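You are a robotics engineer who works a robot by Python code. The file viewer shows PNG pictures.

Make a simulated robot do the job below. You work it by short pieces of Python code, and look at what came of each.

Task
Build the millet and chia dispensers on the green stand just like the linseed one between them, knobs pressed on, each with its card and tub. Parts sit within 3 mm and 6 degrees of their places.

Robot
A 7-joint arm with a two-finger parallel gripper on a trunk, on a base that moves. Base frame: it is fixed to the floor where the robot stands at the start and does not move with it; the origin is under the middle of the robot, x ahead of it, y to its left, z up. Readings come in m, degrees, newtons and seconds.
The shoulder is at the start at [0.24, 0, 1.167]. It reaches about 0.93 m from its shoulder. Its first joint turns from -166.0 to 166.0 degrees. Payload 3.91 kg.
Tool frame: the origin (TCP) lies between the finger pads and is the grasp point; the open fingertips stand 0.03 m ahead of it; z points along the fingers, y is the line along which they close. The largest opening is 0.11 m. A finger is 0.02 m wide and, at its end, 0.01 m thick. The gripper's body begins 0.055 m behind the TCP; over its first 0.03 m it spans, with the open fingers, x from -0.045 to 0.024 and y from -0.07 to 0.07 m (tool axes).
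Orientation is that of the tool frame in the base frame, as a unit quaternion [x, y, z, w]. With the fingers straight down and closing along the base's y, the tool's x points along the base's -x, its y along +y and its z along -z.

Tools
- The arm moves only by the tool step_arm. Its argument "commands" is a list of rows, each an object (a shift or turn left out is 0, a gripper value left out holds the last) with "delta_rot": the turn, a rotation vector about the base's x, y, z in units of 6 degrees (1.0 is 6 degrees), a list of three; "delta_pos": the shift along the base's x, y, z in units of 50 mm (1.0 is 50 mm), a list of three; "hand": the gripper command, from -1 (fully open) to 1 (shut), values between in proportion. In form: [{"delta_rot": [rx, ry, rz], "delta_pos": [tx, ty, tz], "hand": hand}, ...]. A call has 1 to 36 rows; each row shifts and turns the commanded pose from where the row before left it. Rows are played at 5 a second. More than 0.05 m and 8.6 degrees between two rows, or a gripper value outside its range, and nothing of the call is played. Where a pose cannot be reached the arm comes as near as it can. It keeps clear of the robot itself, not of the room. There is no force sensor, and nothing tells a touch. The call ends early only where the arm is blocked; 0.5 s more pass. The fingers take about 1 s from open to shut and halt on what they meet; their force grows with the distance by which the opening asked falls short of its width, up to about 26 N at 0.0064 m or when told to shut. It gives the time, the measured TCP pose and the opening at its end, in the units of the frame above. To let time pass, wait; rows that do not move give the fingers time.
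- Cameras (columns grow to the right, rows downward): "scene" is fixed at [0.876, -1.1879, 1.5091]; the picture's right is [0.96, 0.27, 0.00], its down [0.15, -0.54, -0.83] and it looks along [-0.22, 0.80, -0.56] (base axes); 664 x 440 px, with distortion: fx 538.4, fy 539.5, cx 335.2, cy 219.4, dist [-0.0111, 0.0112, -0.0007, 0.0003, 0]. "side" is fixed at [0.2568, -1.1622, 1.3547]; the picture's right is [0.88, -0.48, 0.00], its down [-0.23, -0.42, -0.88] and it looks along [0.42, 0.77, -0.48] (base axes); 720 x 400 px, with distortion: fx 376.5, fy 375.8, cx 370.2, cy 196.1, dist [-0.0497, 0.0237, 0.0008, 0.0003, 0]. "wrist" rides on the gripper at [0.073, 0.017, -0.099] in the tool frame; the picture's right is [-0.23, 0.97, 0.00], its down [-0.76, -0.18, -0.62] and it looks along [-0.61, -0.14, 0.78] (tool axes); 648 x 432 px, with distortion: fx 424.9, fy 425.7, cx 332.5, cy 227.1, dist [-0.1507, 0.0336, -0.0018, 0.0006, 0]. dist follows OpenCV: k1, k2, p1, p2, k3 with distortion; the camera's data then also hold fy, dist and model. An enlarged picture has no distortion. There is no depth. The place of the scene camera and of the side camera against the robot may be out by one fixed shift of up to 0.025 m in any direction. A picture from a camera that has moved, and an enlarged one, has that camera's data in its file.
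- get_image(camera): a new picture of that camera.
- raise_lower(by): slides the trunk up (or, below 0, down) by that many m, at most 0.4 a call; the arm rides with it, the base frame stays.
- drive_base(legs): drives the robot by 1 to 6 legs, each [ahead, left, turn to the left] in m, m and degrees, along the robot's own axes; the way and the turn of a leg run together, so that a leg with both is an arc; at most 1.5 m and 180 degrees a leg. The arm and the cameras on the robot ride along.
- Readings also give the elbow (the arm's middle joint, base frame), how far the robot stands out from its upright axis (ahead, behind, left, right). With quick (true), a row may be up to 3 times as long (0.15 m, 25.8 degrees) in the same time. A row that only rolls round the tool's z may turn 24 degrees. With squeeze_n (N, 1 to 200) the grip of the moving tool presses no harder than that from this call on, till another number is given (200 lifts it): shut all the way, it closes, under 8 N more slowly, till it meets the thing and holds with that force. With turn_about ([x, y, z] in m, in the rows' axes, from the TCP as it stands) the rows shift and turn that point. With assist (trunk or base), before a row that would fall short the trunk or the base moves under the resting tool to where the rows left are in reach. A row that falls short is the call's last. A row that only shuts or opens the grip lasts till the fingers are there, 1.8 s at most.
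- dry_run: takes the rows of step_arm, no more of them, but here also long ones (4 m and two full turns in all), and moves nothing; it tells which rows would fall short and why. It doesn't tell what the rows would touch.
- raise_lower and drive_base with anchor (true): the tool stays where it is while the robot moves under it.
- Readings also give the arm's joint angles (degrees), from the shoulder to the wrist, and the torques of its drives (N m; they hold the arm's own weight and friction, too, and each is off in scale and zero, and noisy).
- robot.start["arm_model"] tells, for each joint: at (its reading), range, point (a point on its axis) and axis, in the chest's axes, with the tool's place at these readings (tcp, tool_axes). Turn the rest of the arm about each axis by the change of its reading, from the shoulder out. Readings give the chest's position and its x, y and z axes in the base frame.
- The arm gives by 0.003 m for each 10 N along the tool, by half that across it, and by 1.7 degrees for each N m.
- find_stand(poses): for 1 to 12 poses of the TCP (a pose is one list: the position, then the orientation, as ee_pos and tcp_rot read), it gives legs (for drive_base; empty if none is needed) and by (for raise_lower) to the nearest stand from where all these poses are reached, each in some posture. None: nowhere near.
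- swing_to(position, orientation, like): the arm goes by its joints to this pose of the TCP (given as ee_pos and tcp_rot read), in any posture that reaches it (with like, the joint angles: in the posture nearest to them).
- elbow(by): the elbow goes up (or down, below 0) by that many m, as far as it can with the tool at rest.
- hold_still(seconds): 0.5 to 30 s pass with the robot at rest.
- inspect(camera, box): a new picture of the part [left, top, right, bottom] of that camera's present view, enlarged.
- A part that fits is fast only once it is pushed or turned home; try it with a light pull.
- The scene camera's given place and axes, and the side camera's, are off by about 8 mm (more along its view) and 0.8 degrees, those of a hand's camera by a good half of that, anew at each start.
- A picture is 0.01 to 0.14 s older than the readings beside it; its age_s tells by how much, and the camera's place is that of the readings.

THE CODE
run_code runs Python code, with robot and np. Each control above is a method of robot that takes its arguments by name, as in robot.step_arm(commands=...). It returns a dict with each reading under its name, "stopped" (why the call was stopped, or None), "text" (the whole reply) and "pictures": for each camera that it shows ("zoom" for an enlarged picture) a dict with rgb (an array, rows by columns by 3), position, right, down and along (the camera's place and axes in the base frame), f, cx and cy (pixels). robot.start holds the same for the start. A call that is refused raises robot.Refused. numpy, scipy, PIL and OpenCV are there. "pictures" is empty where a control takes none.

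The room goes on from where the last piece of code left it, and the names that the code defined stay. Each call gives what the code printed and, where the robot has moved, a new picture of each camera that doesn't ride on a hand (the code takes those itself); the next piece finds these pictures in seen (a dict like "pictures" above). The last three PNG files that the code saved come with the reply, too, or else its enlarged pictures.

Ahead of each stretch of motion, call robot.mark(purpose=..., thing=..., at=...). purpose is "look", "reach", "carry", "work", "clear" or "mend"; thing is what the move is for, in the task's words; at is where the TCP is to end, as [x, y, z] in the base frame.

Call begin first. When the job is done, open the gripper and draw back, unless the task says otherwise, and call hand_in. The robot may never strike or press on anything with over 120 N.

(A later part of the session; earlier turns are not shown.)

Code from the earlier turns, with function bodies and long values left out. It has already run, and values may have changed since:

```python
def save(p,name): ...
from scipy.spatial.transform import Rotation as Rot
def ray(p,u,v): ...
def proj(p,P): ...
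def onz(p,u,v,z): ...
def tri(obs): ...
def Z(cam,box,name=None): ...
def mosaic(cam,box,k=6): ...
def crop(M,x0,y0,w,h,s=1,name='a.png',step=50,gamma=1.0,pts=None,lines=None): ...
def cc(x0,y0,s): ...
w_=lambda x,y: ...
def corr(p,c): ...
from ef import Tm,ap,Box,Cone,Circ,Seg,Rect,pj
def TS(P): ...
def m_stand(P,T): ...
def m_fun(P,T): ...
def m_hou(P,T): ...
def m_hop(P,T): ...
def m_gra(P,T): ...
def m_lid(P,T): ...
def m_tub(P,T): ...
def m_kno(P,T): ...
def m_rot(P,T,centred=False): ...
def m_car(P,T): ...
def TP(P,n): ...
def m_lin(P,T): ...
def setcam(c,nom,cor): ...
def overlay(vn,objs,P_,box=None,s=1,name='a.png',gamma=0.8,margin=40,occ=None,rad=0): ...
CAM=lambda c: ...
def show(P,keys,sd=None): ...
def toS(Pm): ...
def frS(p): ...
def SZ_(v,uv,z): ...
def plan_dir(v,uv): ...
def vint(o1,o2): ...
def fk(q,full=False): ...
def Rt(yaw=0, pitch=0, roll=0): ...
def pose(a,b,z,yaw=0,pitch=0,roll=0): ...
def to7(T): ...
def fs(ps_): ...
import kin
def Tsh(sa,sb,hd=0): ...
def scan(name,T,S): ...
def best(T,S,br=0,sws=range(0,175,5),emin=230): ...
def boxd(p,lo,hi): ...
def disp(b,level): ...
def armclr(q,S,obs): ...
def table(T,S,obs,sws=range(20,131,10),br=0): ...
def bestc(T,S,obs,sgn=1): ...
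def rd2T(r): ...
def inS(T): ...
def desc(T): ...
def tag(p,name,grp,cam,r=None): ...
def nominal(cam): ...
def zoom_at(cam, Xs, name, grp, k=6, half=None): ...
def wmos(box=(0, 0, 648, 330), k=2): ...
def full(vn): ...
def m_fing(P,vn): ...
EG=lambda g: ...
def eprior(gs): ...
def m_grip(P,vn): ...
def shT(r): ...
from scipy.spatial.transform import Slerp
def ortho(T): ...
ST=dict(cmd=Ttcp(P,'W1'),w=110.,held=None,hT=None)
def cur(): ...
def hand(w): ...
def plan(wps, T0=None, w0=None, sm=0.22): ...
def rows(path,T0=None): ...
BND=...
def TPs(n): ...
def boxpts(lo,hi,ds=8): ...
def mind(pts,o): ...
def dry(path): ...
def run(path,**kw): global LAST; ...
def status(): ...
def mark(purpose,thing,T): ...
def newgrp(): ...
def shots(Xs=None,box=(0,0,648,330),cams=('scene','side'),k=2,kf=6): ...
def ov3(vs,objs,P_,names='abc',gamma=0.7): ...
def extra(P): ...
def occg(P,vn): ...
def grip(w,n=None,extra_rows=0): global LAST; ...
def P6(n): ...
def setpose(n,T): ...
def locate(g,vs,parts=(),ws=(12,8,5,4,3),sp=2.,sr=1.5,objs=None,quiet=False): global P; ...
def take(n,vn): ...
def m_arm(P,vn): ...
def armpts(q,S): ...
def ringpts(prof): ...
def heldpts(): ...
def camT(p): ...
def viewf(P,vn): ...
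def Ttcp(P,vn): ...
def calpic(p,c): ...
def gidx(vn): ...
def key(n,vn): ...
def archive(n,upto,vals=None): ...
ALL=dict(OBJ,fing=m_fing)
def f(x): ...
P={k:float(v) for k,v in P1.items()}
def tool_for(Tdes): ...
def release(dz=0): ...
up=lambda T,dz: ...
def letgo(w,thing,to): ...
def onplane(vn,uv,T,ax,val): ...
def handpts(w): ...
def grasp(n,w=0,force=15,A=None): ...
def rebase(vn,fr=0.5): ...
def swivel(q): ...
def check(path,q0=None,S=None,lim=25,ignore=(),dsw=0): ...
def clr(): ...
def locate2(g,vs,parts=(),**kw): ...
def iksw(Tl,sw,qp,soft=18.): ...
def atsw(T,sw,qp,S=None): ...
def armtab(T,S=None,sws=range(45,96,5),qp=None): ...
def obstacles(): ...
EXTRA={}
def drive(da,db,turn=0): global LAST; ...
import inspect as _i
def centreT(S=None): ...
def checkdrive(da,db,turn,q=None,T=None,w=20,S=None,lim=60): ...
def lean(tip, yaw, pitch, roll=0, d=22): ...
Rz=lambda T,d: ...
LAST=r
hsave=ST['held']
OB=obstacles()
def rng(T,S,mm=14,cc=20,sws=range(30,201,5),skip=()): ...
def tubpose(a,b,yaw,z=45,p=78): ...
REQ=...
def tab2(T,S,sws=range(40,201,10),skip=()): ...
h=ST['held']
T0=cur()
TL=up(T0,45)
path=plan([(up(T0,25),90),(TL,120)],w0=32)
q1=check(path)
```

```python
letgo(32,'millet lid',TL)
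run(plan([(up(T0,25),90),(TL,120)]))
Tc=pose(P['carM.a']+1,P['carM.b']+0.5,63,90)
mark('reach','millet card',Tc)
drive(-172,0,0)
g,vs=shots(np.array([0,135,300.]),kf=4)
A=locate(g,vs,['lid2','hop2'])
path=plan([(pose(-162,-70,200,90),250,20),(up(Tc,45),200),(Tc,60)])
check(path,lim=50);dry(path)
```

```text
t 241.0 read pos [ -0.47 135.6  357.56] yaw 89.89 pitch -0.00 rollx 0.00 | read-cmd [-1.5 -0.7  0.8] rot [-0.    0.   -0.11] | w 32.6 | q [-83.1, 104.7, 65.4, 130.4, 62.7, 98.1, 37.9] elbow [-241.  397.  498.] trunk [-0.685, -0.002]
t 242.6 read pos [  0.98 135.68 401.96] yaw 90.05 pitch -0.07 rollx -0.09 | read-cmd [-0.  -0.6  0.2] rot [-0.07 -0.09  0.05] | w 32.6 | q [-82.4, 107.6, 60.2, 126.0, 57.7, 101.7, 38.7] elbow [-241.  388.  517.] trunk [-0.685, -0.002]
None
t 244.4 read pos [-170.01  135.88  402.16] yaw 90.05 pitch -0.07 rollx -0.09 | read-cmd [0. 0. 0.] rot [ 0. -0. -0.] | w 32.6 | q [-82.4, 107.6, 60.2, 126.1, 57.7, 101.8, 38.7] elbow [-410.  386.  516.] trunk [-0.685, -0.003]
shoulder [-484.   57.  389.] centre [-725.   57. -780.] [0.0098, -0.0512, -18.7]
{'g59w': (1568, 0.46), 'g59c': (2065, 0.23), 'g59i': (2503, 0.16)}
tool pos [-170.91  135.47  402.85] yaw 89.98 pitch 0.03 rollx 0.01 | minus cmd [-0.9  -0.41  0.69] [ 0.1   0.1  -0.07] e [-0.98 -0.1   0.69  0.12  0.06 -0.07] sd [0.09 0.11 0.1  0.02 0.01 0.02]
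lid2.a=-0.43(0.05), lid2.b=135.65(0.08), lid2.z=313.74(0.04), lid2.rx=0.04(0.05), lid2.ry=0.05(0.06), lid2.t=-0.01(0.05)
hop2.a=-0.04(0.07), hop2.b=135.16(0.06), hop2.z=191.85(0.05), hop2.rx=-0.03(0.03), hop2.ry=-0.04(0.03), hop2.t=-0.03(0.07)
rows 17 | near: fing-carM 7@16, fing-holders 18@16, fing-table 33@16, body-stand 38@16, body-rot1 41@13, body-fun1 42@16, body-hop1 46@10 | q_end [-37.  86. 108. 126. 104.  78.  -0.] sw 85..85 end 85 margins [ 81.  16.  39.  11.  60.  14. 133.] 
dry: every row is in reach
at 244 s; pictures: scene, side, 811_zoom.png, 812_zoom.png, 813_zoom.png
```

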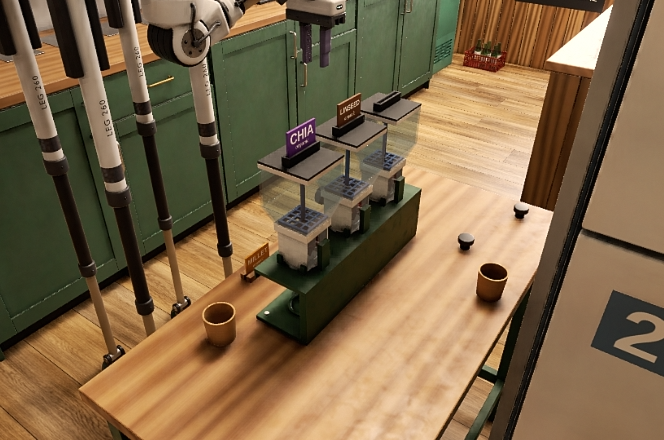

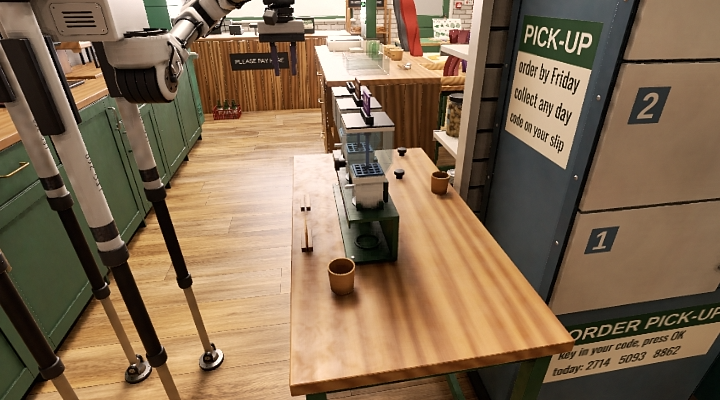

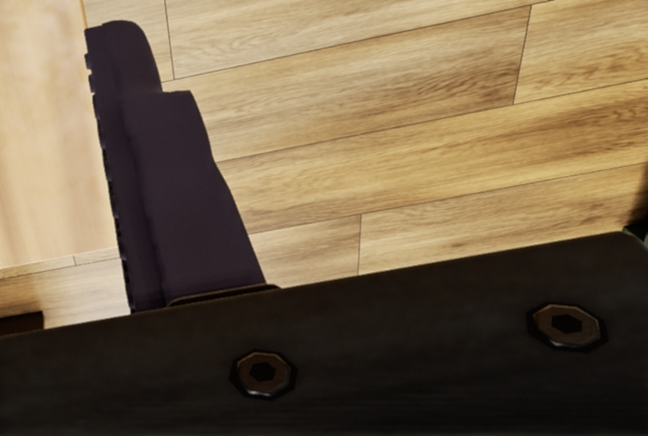

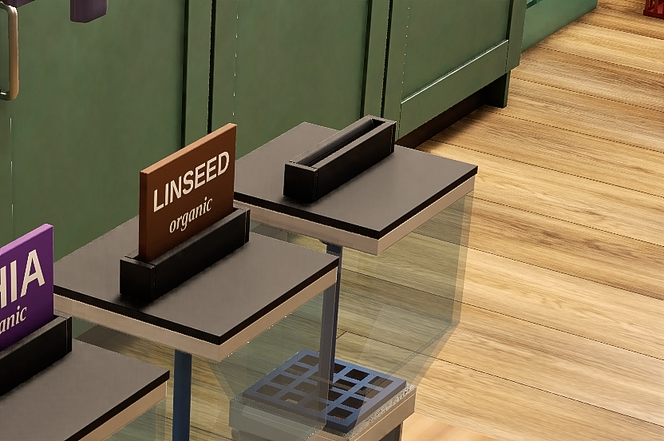

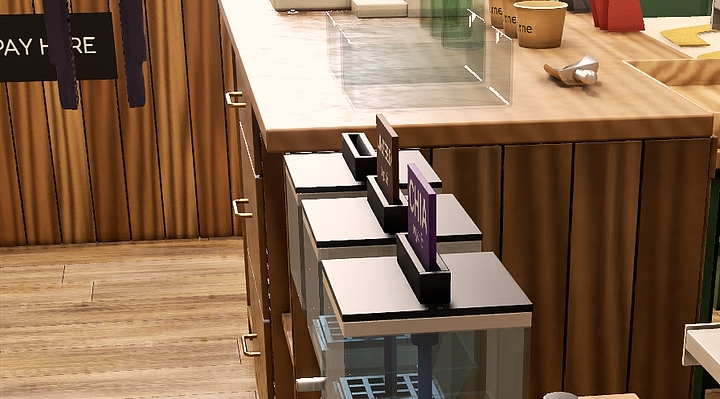

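```python
run(path);clr()
g,vs=shots(np.array([-150,-100,50.]),kf=5)
A=locate(g,vs,['carM'])
print(np.round(np.linalg.inv(A)@TPs('carM'),3))
ov3(vs,ALL,P)
```

```text
t 248.2 read pos [-151.28  -99.88   66.66] yaw 90.05 pitch 0.07 rollx 0.09 | read-cmd [-2.4 -0.4  3.7] rot [0.07 0.09 0.05] | w 20.2 | q [-33.7, 95.4, 113.0, 126.3, 99.4, 68.5, -2.8] elbow [-166.  233.  409.] trunk [-0.685, -0.003]
sw 74.2 arm clearance 51 (lid2)
{'g60w': (356, 0.32), 'g60c': (915, 0.31), 'g60i': (999, 0.34)}
tool pos [-150.26 -100.12   66.2 ] yaw 90.02 pitch 0.21 rollx -0.07 | minus cmd [-1.35 -0.69  3.2 ] [ 0.21 -0.07  0.02] e [ 0.89 -0.57 -0.46  0.08 -0.2  -0.02] sd [0.06 0.12 0.23 0.09 0.08 0.04]
carM.a=-149.73(0.08), carM.b=-100.26(0.13), carM.z=-0.20(0.14), carM.rx=-0.27(0.15), carM.ry=-0.13(0.10), carM.t=-0.11(0.06)
[[ 0.002 -1.    -0.008  0.38 ]
 [-1.    -0.002  0.001 -0.45 ]
 [-0.001  0.008 -1.    66.402]
 [ 0.     0.     0.     1.   ]]
at 248 s; pictures: scene, side, a.png, b.png, c.png
```

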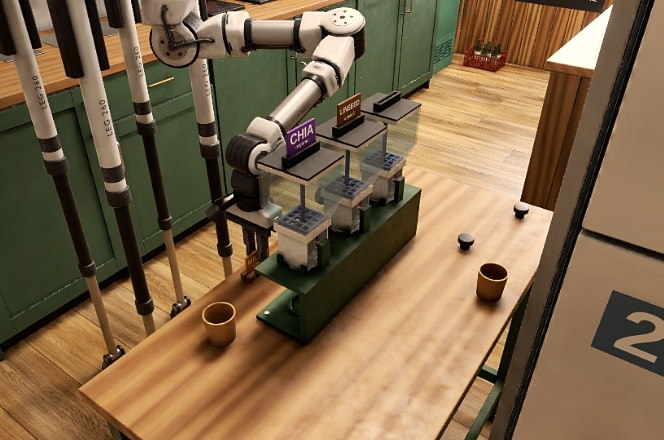

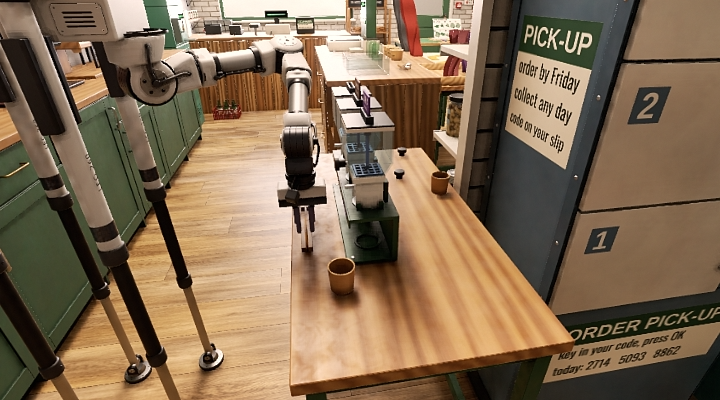

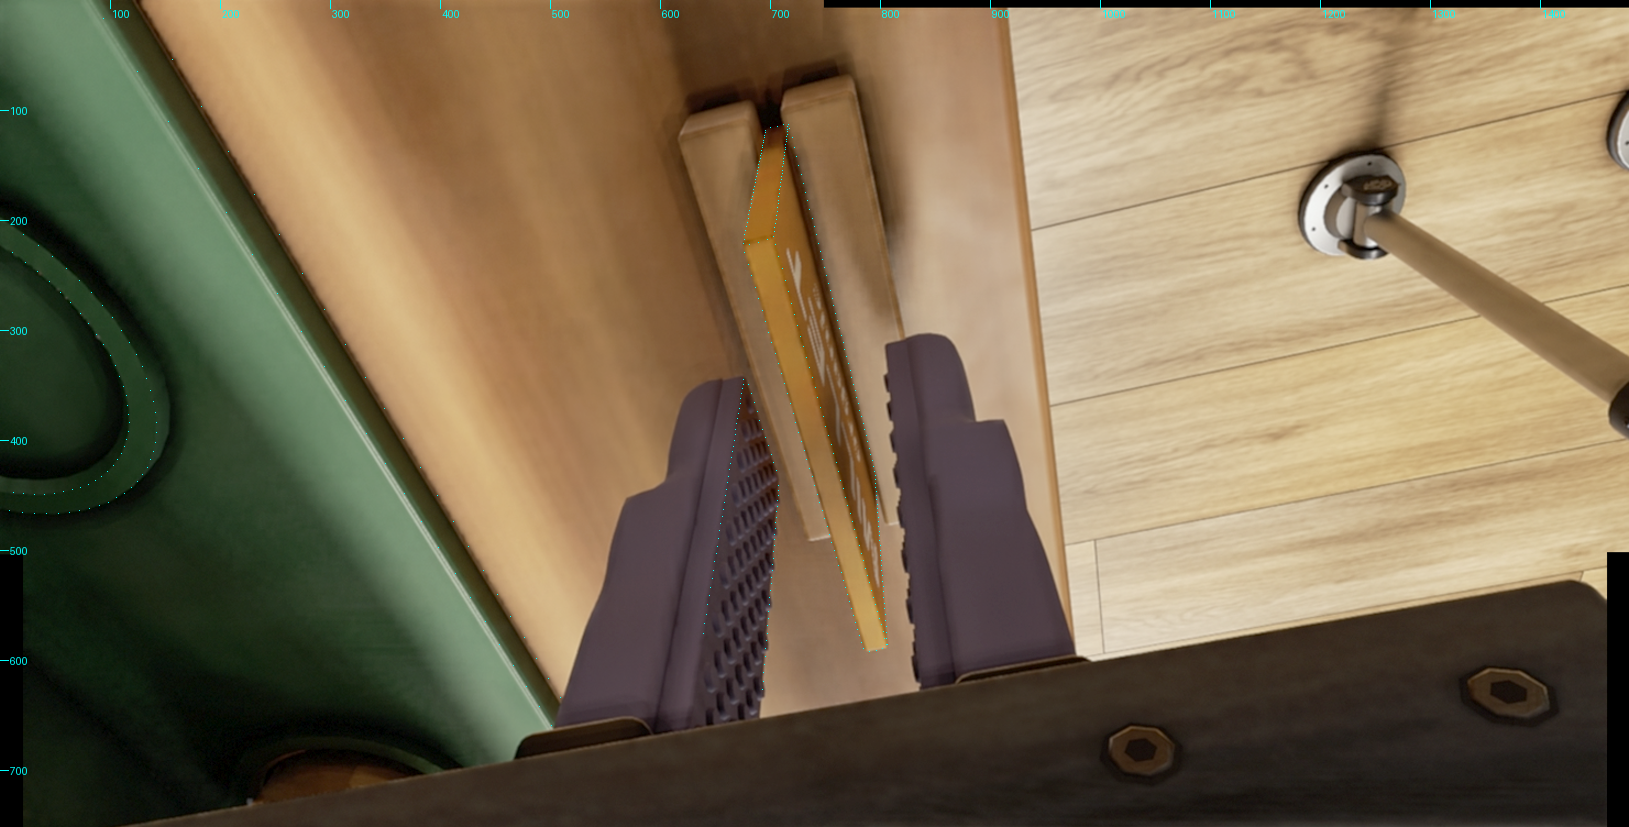

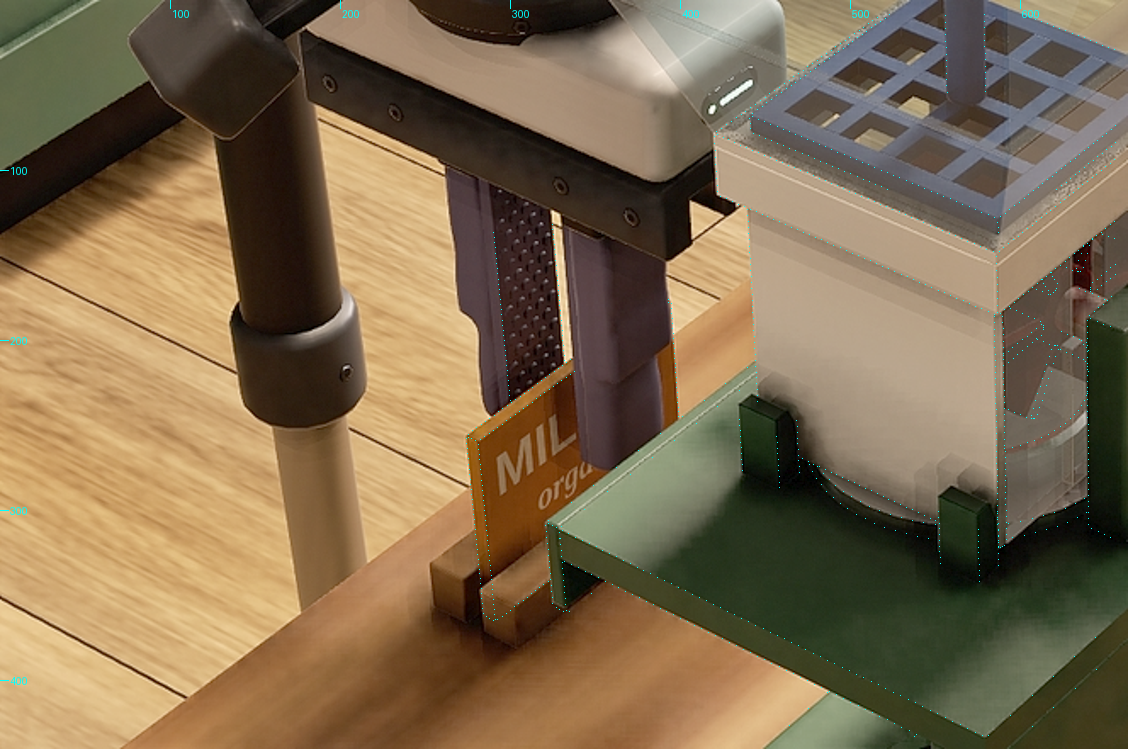

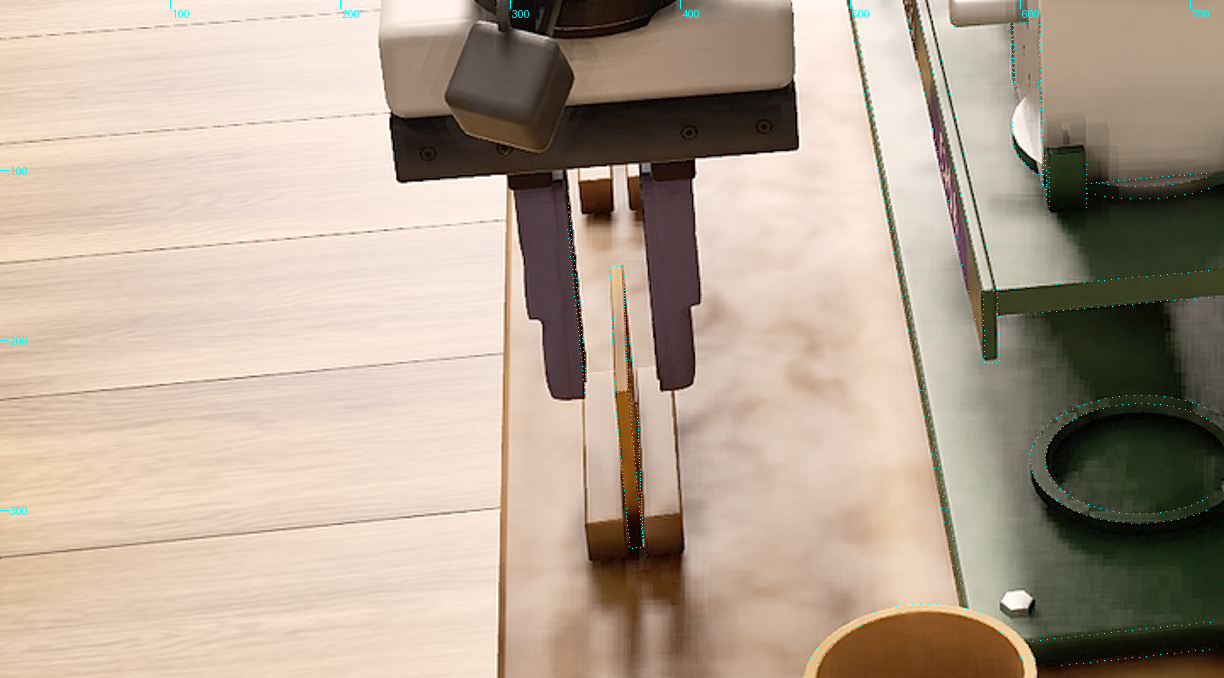

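```python
grasp('carM',0,15,A=A)
g,vs=shots(np.array([-150,-100,50.]),kf=5)
A=locate(g,vs,[])
T0=cur()
Tg=tool_for(Tm((P['lid2.a'],P['lid2.b']-0.3,P['lid2.z']+12.0),rz=0));print(desc(Tg))
Tg=pose(*Tg[:3,3],90)
hov=Tm((0.8,0.5,21.5))@Tg
path=plan([(up(T0,30),60),(up(T0,90),200),(pose(-150,95,400,90),250),(Tm((-45,0,18))@hov,250),(Tm((0,0,10))@hov,120),(hov,50)])
check(path,lim=45);assert dry(path)
```

```text
t 249.6 read pos [-151.19  -99.84   66.56] yaw 90.05 pitch 0.07 rollx 0.09 | read-cmd [-2.3 -0.4  3.6] rot [0.07 0.09 0.05] | w 3.3 | q [-33.7, 95.4, 113.0, 126.2, 99.4, 68.5, -2.8] elbow [-166.  233.  409.] trunk [-0.685, -0.003]
{'g61w': (261, 0.34), 'g61c': (892, 0.32), 'g61i': (984, 0.37)}
tool pos [-150.04 -100.15   65.57] yaw 90.07 pitch 0.24 rollx -0.18 | minus cmd [-1.14 -0.72  2.57] [ 0.24 -0.18  0.07] e [ 0.98 -0.66 -0.99  0.08 -0.31  0.02] sd [0.08 0.14 0.36 0.09 0.11 0.05]
carM.a=-149.59(0.11), carM.b=-100.35(0.14), carM.z=-0.12(0.14), carM.rx=-0.16(0.17), carM.ry=-0.75(0.13), carM.t=0.12(0.10)
in hand [ 0.48 -0.25 65.69] z axis [-0.007  0.01  -1.   ] x axis [-0.001 -1.    -0.01 ]
pos [ -0.03 135.36 391.43] yaw 89.95 pitch 0.41 rollx 0.57
rows 20 | near: held-holders -7@1, held-table -2@0, held-lid2 5@19, fing-holders 19@0, held-hop2 25@19, fing-table 34@0, held-gra2 38@19, body-stand 38@0, body-rot1 41@1, fing-lid2 41@19, body-hop1 42@5, body-fun1 42@0, body-lid1 42@7, body-lin 43@6 | q_end [-60. 112.  75.  94.  67. 102.  51.] sw 74..83 end 83 margins [ 92.  12.  34.  14.  64.  12. 121.] 
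dry: every row is in reach
at 250 s; pictures: scene, side, 832_zoom.png, 833_zoom.png, 834_zoom.png
```

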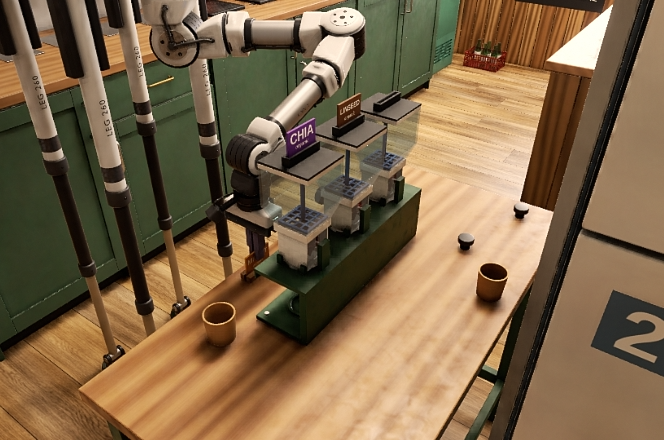

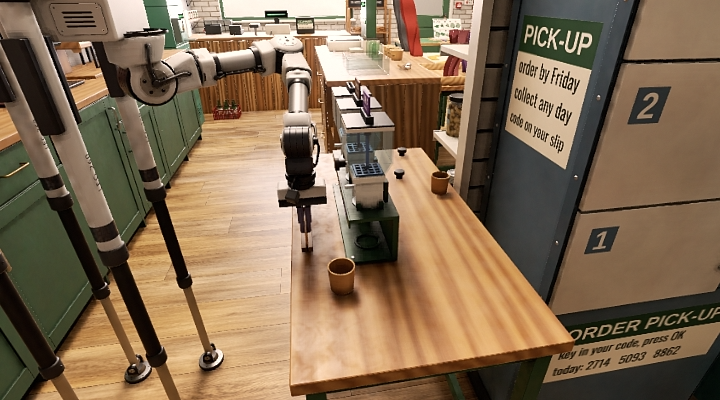

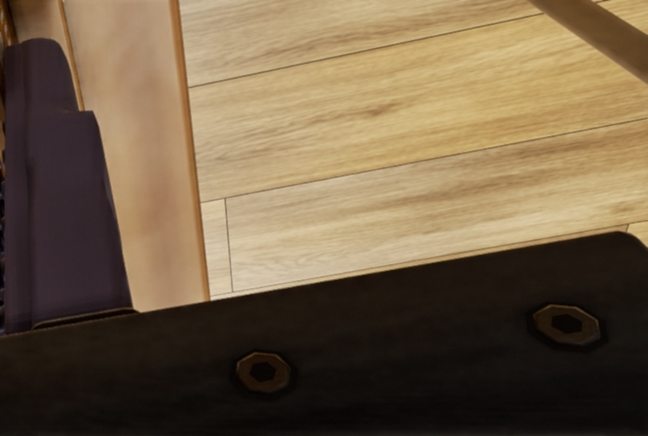

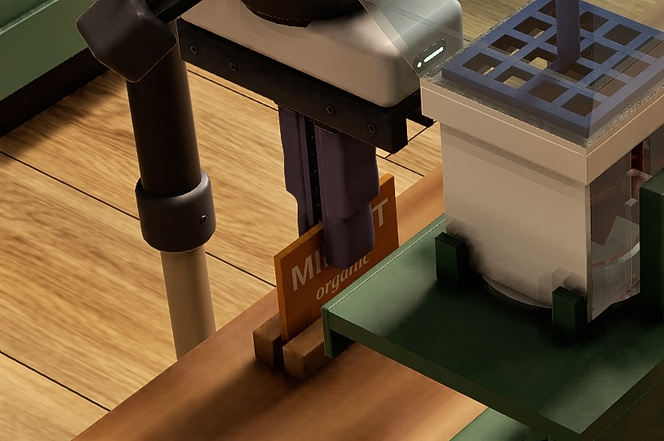

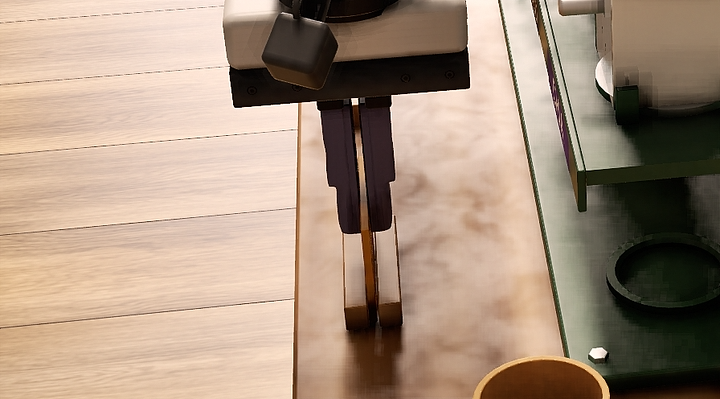

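```python
mark('carry','millet card',Tg)
run(path)
g,vs=shots(np.array([0,135,350.]),kf=6)
A=locate(g,vs,['lid2']);clr()
ov3(vs,ALL,P)
```

```text
t 253.9 read pos [  0.47 136.24 415.86] yaw 90.05 pitch 0.07 rollx 0.09 | read-cmd [-0.3  0.4  2.9] rot [0.07 0.09 0.05] | w 3.3 | q [-59.6, 110.3, 73.9, 94.0, 68.0, 103.8, 50.4] elbow [-288.  329.  521.] trunk [-0.685, -0.003]
{'g62w': (903, 0.36), 'g62c': (1063, 0.36), 'g62i': (1547, 0.22)}
tool pos [ -0.34 135.57 416.26] yaw 90.05 pitch 0.11 rollx 0.14 | minus cmd [-1.11 -0.29  3.34] [0.11 0.14 0.05] e [-0.98 -0.37  0.4   0.06  0.03 -0.  ] sd [0.04 0.06 0.11 0.02 0.01 0.02]
lid2.a=-0.32(0.03), lid2.b=135.93(0.06), lid2.z=313.63(0.03), lid2.rx=0.05(0.04), lid2.ry=0.06(0.05), lid2.t=-0.02(0.04)
carM.a=-0.33(0.05), carM.b=135.64(0.11), carM.z=349.69(0.07), carM.rx=0.13(0.14), carM.ry=0.07(0.07), carM.t=-0.03(0.07)
in hand [ 0.06 -0.16 66.57] z axis [ 0.     0.001 -1.   ] x axis [ 0.001 -1.    -0.001]
sw 85.2 arm clearance 137 (lin)
at 254 s; pictures: scene, side, a.png, b.png, c.png
```

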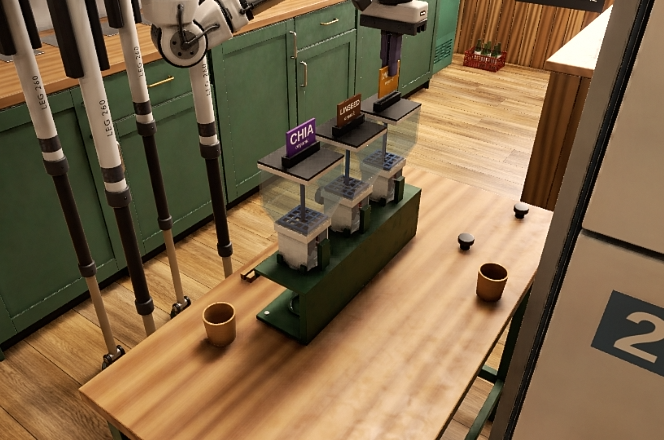

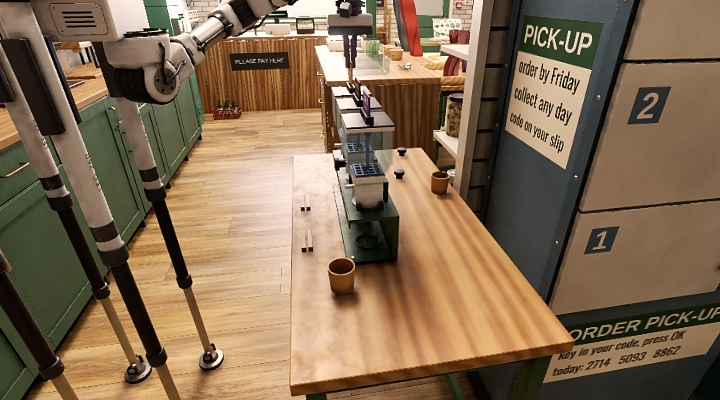

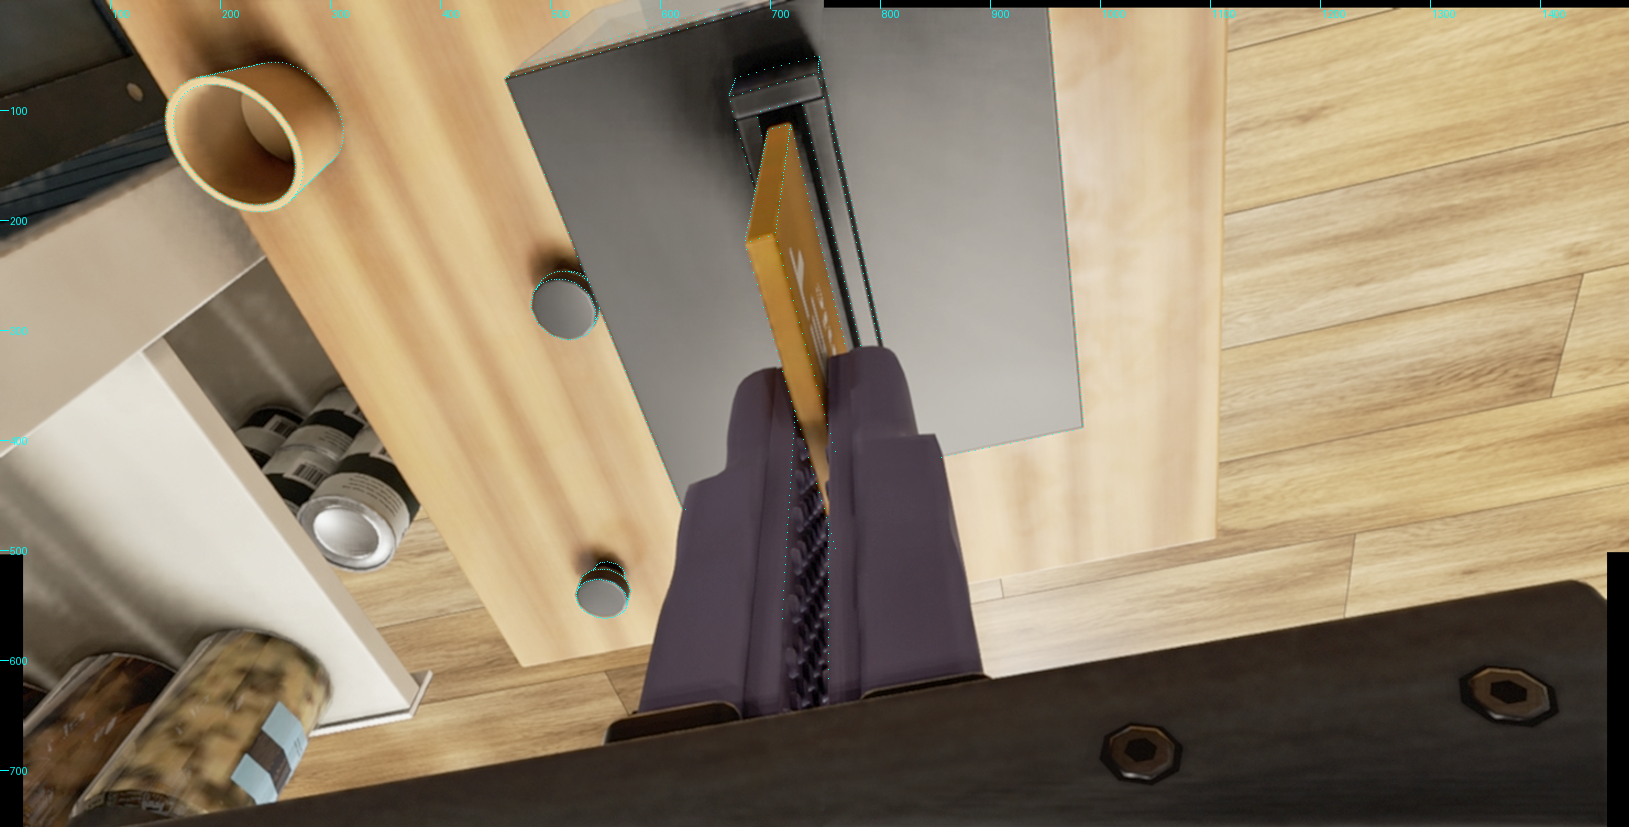

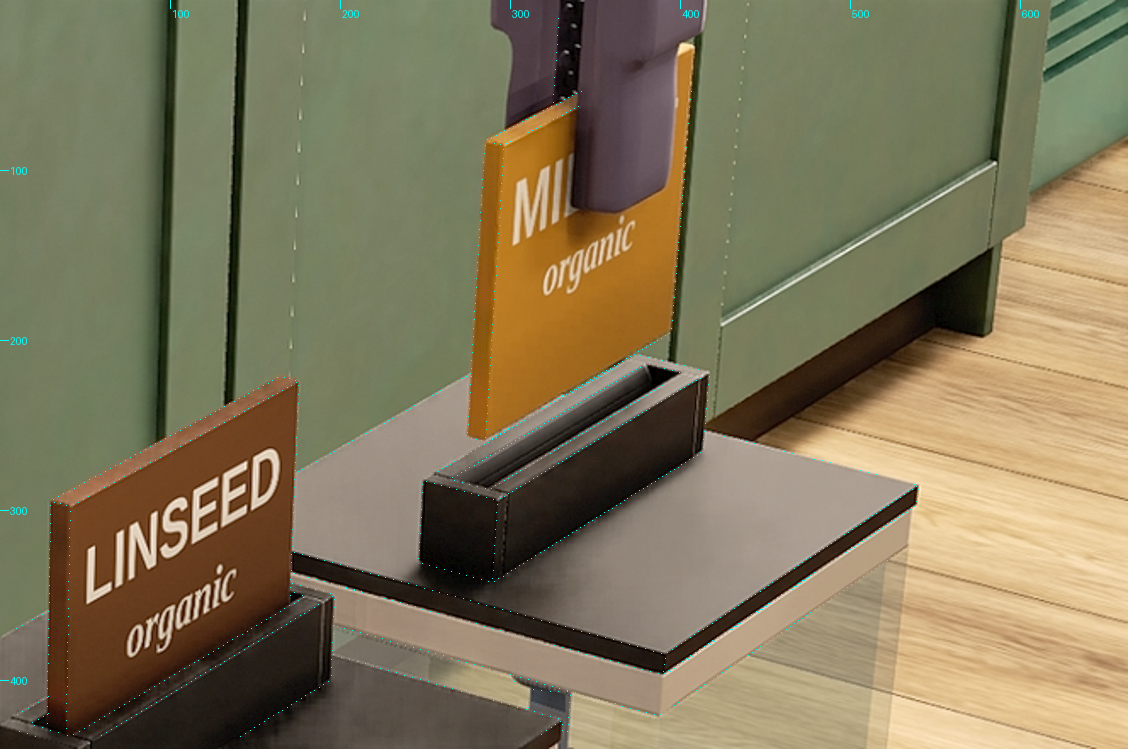

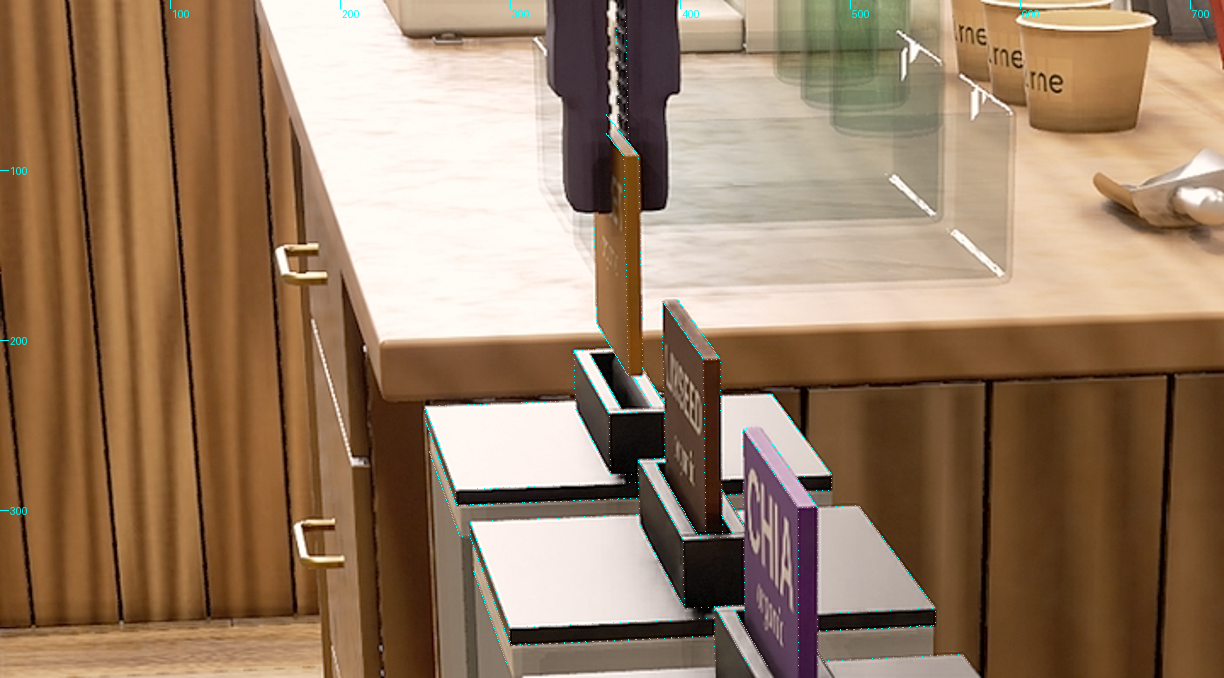

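```python
T0=cur();T1=Tm((0.1,-0.1,-23.7))@T0
run(plan([(up(T1,4),35),(T1,12)]))
g,vs=shots(np.array([0,135,350.]),kf=6)
A=locate(g,vs,['lid2'])
```

```text
t 255.8 read pos [  1.19 136.91 393.16] yaw 90.05 pitch 0.07 rollx 0.09 | read-cmd [0.3 1.1 3.9] rot [0.07 0.09 0.05] | w 3.3 | q [-60.1, 108.5, 75.5, 96.1, 69.6, 101.9, 49.9] elbow [-288.  336.  514.] trunk [-0.685, -0.003]
{'g63w': (828, 0.34), 'g63c': (893, 0.36), 'g63i': (1483, 0.22)}
tool pos [  0.43 136.22 392.46] yaw 90.04 pitch 0.12 rollx 0.15 | minus cmd [-0.44  0.46  3.23] [0.12 0.15 0.04] e [-0.94 -0.41 -0.7   0.07  0.03 -0.  ] sd [0.04 0.05 0.09 0.02 0.01 0.02]
lid2.a=-0.10(0.03), lid2.b=135.82(0.05), lid2.z=313.62(0.03), lid2.rx=0.04(0.04), lid2.ry=0.07(0.05), lid2.t=0.07(0.04)
carM.a=0.72(0.13), carM.b=136.46(0.21), carM.z=326.00(0.14), carM.rx=0.38(0.25), carM.ry=0.00(0.14), carM.t=-0.45(0.11)
in hand [-0.09 -0.45 66.46] z axis [ 0.004  0.003 -1.   ] x axis [ 0.009 -1.    -0.003]
at 256 s; pictures: scene, side, 853_zoom.png, 854_zoom.png, 855_zoom.png
```

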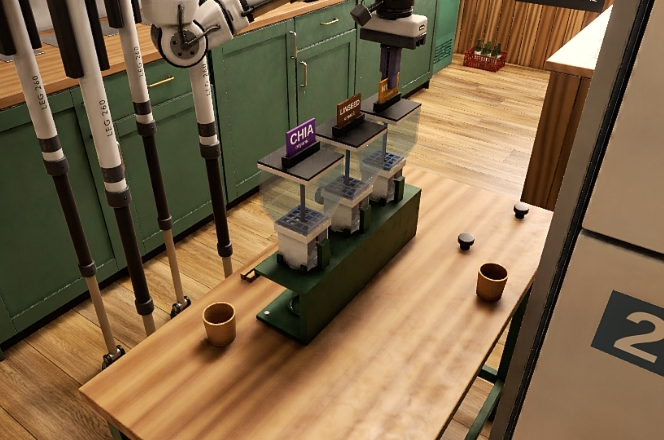

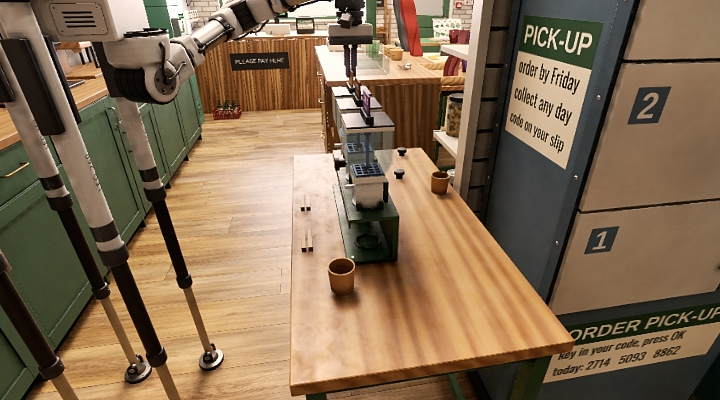

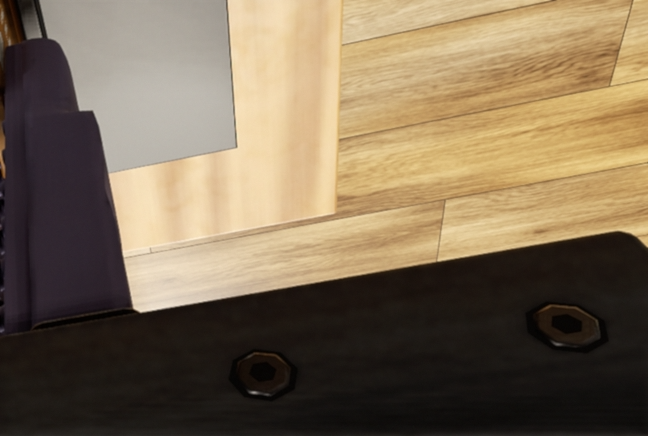

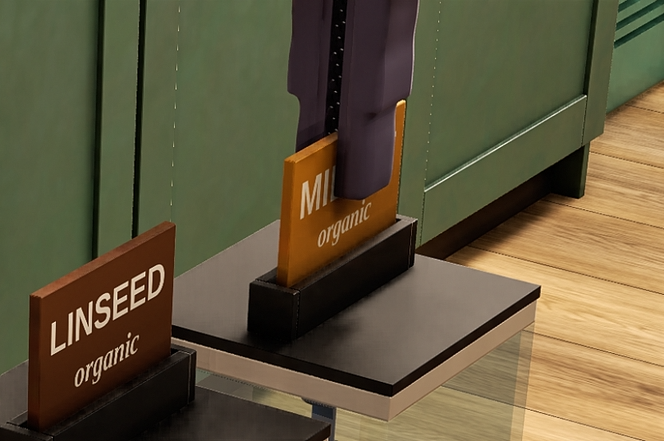

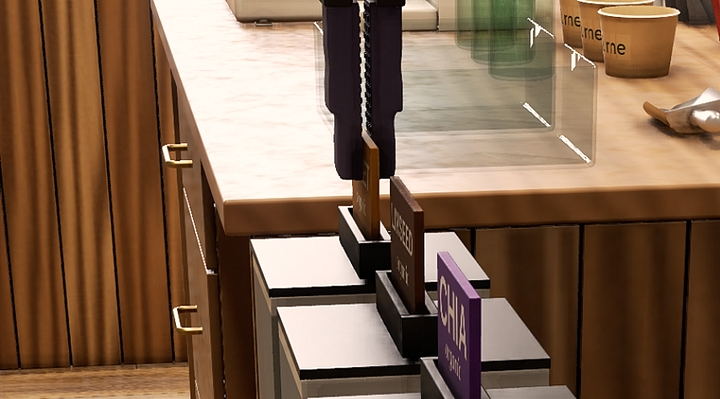

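```python
T0=cur();T1=Tm((-0.3,-0.5,-0.4))@T0
run([(T1,ST['w'])])
TL=up(T1,48)
letgo(20,'millet card',TL)
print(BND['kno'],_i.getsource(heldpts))
pL=plan([(up(T1,28),80),(TL,120)])
q1=check(pL)
S0=inS(shT(LAST));print(np.round(S0[:3,3]))
SK,TK=checkdrive(-425-S0[0,3],410-S0[1,3],0,q=q1,T=TL)
def sim(wps,T0,q0,S,w0,held=None,dsw=0,lim=45,ignore=()):
    h,hT=ST['held'],ST['hT']
    if held: ST['held'],ST['hT']=held
    p=plan(wps,T0=T0,w0=w0);q=check(p,q0,S,lim=lim,dsw=dsw,ignore=ignore);ST['held'],ST['hT']=h,hT
    return q,p
for yaw in(90,180):
    Tk=pose(230,428,45,yaw)
    q2,_=sim([(up(Tk,110),250,50),(up(Tk,30),150),(Tk,60)],TK,q1,SK,20)
    hT=np.linalg.inv(Tk)@Tm((230,428,0))
    for roll in(0,90,180):
      for dsw in(0,40):
        print('yaw',yaw,'roll',roll,'dsw',dsw)
        Tp=pose(-105,-135,168.6,0,90,roll)
        mid=lambda f,p:np.r_[np.c_[Slerp([0,1],Rot.from_matrix([Tk[:3,:3],Tp[:3,:3]]))(f).as_matrix(),p],[[0,0,0,1]]]
        sim([(up(Tk,50),150),(mid(0.05,(-90,300,130)),250),(mid(0.3,(-170,130,150)),250),(mid(0.9,(-160,-100,168)),250),(Tm((-20,0,0))@Tp,150),(Tp,50)],Tk,q2,SK,34,held=('kno2',hT),dsw=dsw)
```

```text
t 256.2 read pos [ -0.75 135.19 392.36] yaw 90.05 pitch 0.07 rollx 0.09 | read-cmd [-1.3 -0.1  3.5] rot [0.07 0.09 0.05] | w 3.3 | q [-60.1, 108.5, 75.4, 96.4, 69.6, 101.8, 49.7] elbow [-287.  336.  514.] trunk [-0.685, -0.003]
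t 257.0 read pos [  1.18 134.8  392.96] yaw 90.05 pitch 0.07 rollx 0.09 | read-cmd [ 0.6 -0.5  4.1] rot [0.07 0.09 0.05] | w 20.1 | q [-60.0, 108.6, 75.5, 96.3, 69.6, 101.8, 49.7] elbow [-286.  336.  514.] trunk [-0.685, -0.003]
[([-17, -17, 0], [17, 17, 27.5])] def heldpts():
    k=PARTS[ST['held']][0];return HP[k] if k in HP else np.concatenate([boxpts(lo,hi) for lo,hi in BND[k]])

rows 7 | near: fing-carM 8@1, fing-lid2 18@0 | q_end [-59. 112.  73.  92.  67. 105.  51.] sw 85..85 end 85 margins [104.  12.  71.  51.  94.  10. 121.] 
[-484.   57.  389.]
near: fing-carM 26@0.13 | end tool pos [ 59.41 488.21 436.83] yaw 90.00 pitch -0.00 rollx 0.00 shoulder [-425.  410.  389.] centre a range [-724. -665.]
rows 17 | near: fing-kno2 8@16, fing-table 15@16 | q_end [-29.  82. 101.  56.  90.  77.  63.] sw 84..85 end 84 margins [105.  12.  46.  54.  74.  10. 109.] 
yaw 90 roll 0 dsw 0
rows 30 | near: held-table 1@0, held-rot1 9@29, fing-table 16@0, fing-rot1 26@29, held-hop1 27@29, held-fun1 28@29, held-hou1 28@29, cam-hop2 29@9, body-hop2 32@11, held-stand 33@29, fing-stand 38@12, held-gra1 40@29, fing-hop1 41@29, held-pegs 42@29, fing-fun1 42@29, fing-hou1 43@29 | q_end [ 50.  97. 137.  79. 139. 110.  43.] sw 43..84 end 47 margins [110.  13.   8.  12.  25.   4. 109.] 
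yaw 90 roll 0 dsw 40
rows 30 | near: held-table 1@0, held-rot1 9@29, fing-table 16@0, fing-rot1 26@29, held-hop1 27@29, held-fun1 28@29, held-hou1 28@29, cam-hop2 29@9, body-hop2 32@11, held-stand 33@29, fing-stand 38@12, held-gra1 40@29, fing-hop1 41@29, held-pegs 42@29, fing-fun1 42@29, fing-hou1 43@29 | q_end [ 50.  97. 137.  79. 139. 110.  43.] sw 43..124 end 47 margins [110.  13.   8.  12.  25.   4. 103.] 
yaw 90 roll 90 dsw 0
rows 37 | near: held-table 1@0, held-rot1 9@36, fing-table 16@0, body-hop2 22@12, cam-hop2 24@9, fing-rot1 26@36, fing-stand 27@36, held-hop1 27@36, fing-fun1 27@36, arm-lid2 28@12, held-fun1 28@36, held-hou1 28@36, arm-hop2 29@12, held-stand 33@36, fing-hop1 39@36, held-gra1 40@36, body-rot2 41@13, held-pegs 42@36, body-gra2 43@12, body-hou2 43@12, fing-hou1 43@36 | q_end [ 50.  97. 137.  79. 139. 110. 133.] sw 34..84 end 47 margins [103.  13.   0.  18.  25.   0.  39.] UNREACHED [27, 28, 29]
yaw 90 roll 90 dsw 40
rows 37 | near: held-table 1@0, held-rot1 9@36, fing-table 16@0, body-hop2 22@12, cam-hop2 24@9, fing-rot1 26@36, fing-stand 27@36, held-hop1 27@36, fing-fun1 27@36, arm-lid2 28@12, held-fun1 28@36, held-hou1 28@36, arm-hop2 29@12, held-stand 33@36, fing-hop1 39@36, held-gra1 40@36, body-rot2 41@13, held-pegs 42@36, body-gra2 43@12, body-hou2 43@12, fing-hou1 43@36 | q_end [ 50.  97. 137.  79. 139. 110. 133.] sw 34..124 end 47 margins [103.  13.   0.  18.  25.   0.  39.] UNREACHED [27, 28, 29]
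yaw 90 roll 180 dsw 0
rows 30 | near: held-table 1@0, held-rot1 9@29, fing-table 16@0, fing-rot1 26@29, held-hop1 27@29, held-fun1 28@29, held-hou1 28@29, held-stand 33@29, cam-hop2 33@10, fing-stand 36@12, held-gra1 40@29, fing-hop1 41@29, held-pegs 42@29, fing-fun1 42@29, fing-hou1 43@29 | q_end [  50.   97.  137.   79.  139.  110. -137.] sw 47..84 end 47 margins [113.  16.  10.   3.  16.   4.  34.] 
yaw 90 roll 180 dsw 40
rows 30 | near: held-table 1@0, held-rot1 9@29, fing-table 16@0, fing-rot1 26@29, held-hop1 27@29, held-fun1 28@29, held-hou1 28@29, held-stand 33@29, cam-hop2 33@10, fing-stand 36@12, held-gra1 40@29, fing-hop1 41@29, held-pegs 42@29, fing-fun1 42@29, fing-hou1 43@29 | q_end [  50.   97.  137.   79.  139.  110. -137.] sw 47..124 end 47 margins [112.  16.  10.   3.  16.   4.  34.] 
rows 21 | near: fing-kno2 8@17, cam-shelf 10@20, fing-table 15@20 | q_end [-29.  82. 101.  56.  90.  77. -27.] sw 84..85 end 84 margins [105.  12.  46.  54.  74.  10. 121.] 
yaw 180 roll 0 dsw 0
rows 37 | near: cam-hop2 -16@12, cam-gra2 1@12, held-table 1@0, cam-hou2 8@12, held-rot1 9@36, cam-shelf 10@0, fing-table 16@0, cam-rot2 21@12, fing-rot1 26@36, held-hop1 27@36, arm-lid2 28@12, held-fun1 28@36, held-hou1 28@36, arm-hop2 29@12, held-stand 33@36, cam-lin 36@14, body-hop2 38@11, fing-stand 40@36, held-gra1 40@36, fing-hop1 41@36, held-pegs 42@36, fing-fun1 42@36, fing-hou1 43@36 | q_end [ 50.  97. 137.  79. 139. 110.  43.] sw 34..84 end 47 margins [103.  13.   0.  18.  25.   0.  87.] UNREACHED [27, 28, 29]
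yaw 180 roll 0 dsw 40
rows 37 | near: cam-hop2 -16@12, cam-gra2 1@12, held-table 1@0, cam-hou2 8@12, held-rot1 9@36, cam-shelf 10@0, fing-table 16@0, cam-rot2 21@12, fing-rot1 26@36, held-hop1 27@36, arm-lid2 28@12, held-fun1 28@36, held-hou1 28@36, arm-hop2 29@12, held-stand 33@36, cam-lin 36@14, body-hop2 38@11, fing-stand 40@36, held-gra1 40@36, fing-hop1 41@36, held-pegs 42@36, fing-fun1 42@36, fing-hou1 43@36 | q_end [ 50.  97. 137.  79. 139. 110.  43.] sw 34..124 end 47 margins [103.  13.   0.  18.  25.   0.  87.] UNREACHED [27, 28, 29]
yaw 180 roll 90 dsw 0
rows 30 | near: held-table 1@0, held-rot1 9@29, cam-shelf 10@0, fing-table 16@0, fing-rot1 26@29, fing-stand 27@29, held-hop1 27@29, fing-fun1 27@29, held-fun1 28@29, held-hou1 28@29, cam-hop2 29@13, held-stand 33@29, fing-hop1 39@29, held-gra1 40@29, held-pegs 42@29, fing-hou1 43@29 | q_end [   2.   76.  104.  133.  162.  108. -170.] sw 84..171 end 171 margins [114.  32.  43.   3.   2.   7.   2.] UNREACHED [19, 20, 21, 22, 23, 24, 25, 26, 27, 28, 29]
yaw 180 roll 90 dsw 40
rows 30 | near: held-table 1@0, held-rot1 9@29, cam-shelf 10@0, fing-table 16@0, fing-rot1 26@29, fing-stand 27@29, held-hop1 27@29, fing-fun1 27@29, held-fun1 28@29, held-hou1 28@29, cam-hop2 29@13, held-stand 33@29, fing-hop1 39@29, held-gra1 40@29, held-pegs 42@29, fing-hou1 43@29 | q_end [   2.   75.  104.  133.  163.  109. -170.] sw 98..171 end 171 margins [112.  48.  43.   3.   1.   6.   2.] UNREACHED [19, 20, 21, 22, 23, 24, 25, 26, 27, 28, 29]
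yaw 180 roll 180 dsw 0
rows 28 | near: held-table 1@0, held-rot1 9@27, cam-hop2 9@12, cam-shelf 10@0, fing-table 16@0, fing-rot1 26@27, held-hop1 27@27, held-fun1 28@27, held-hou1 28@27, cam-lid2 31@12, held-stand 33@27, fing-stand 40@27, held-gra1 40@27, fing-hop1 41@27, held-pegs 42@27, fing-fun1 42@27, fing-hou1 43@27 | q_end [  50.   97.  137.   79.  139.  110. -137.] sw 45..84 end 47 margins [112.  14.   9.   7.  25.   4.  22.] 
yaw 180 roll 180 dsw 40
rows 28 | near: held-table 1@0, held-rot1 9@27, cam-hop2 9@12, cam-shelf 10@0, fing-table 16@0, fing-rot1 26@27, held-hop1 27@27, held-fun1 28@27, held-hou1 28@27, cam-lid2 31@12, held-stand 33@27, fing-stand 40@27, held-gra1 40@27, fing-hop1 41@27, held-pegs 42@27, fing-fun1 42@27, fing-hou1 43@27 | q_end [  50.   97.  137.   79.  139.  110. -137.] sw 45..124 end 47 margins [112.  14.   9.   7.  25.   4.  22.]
at 257 s; pictures: scene, side
```

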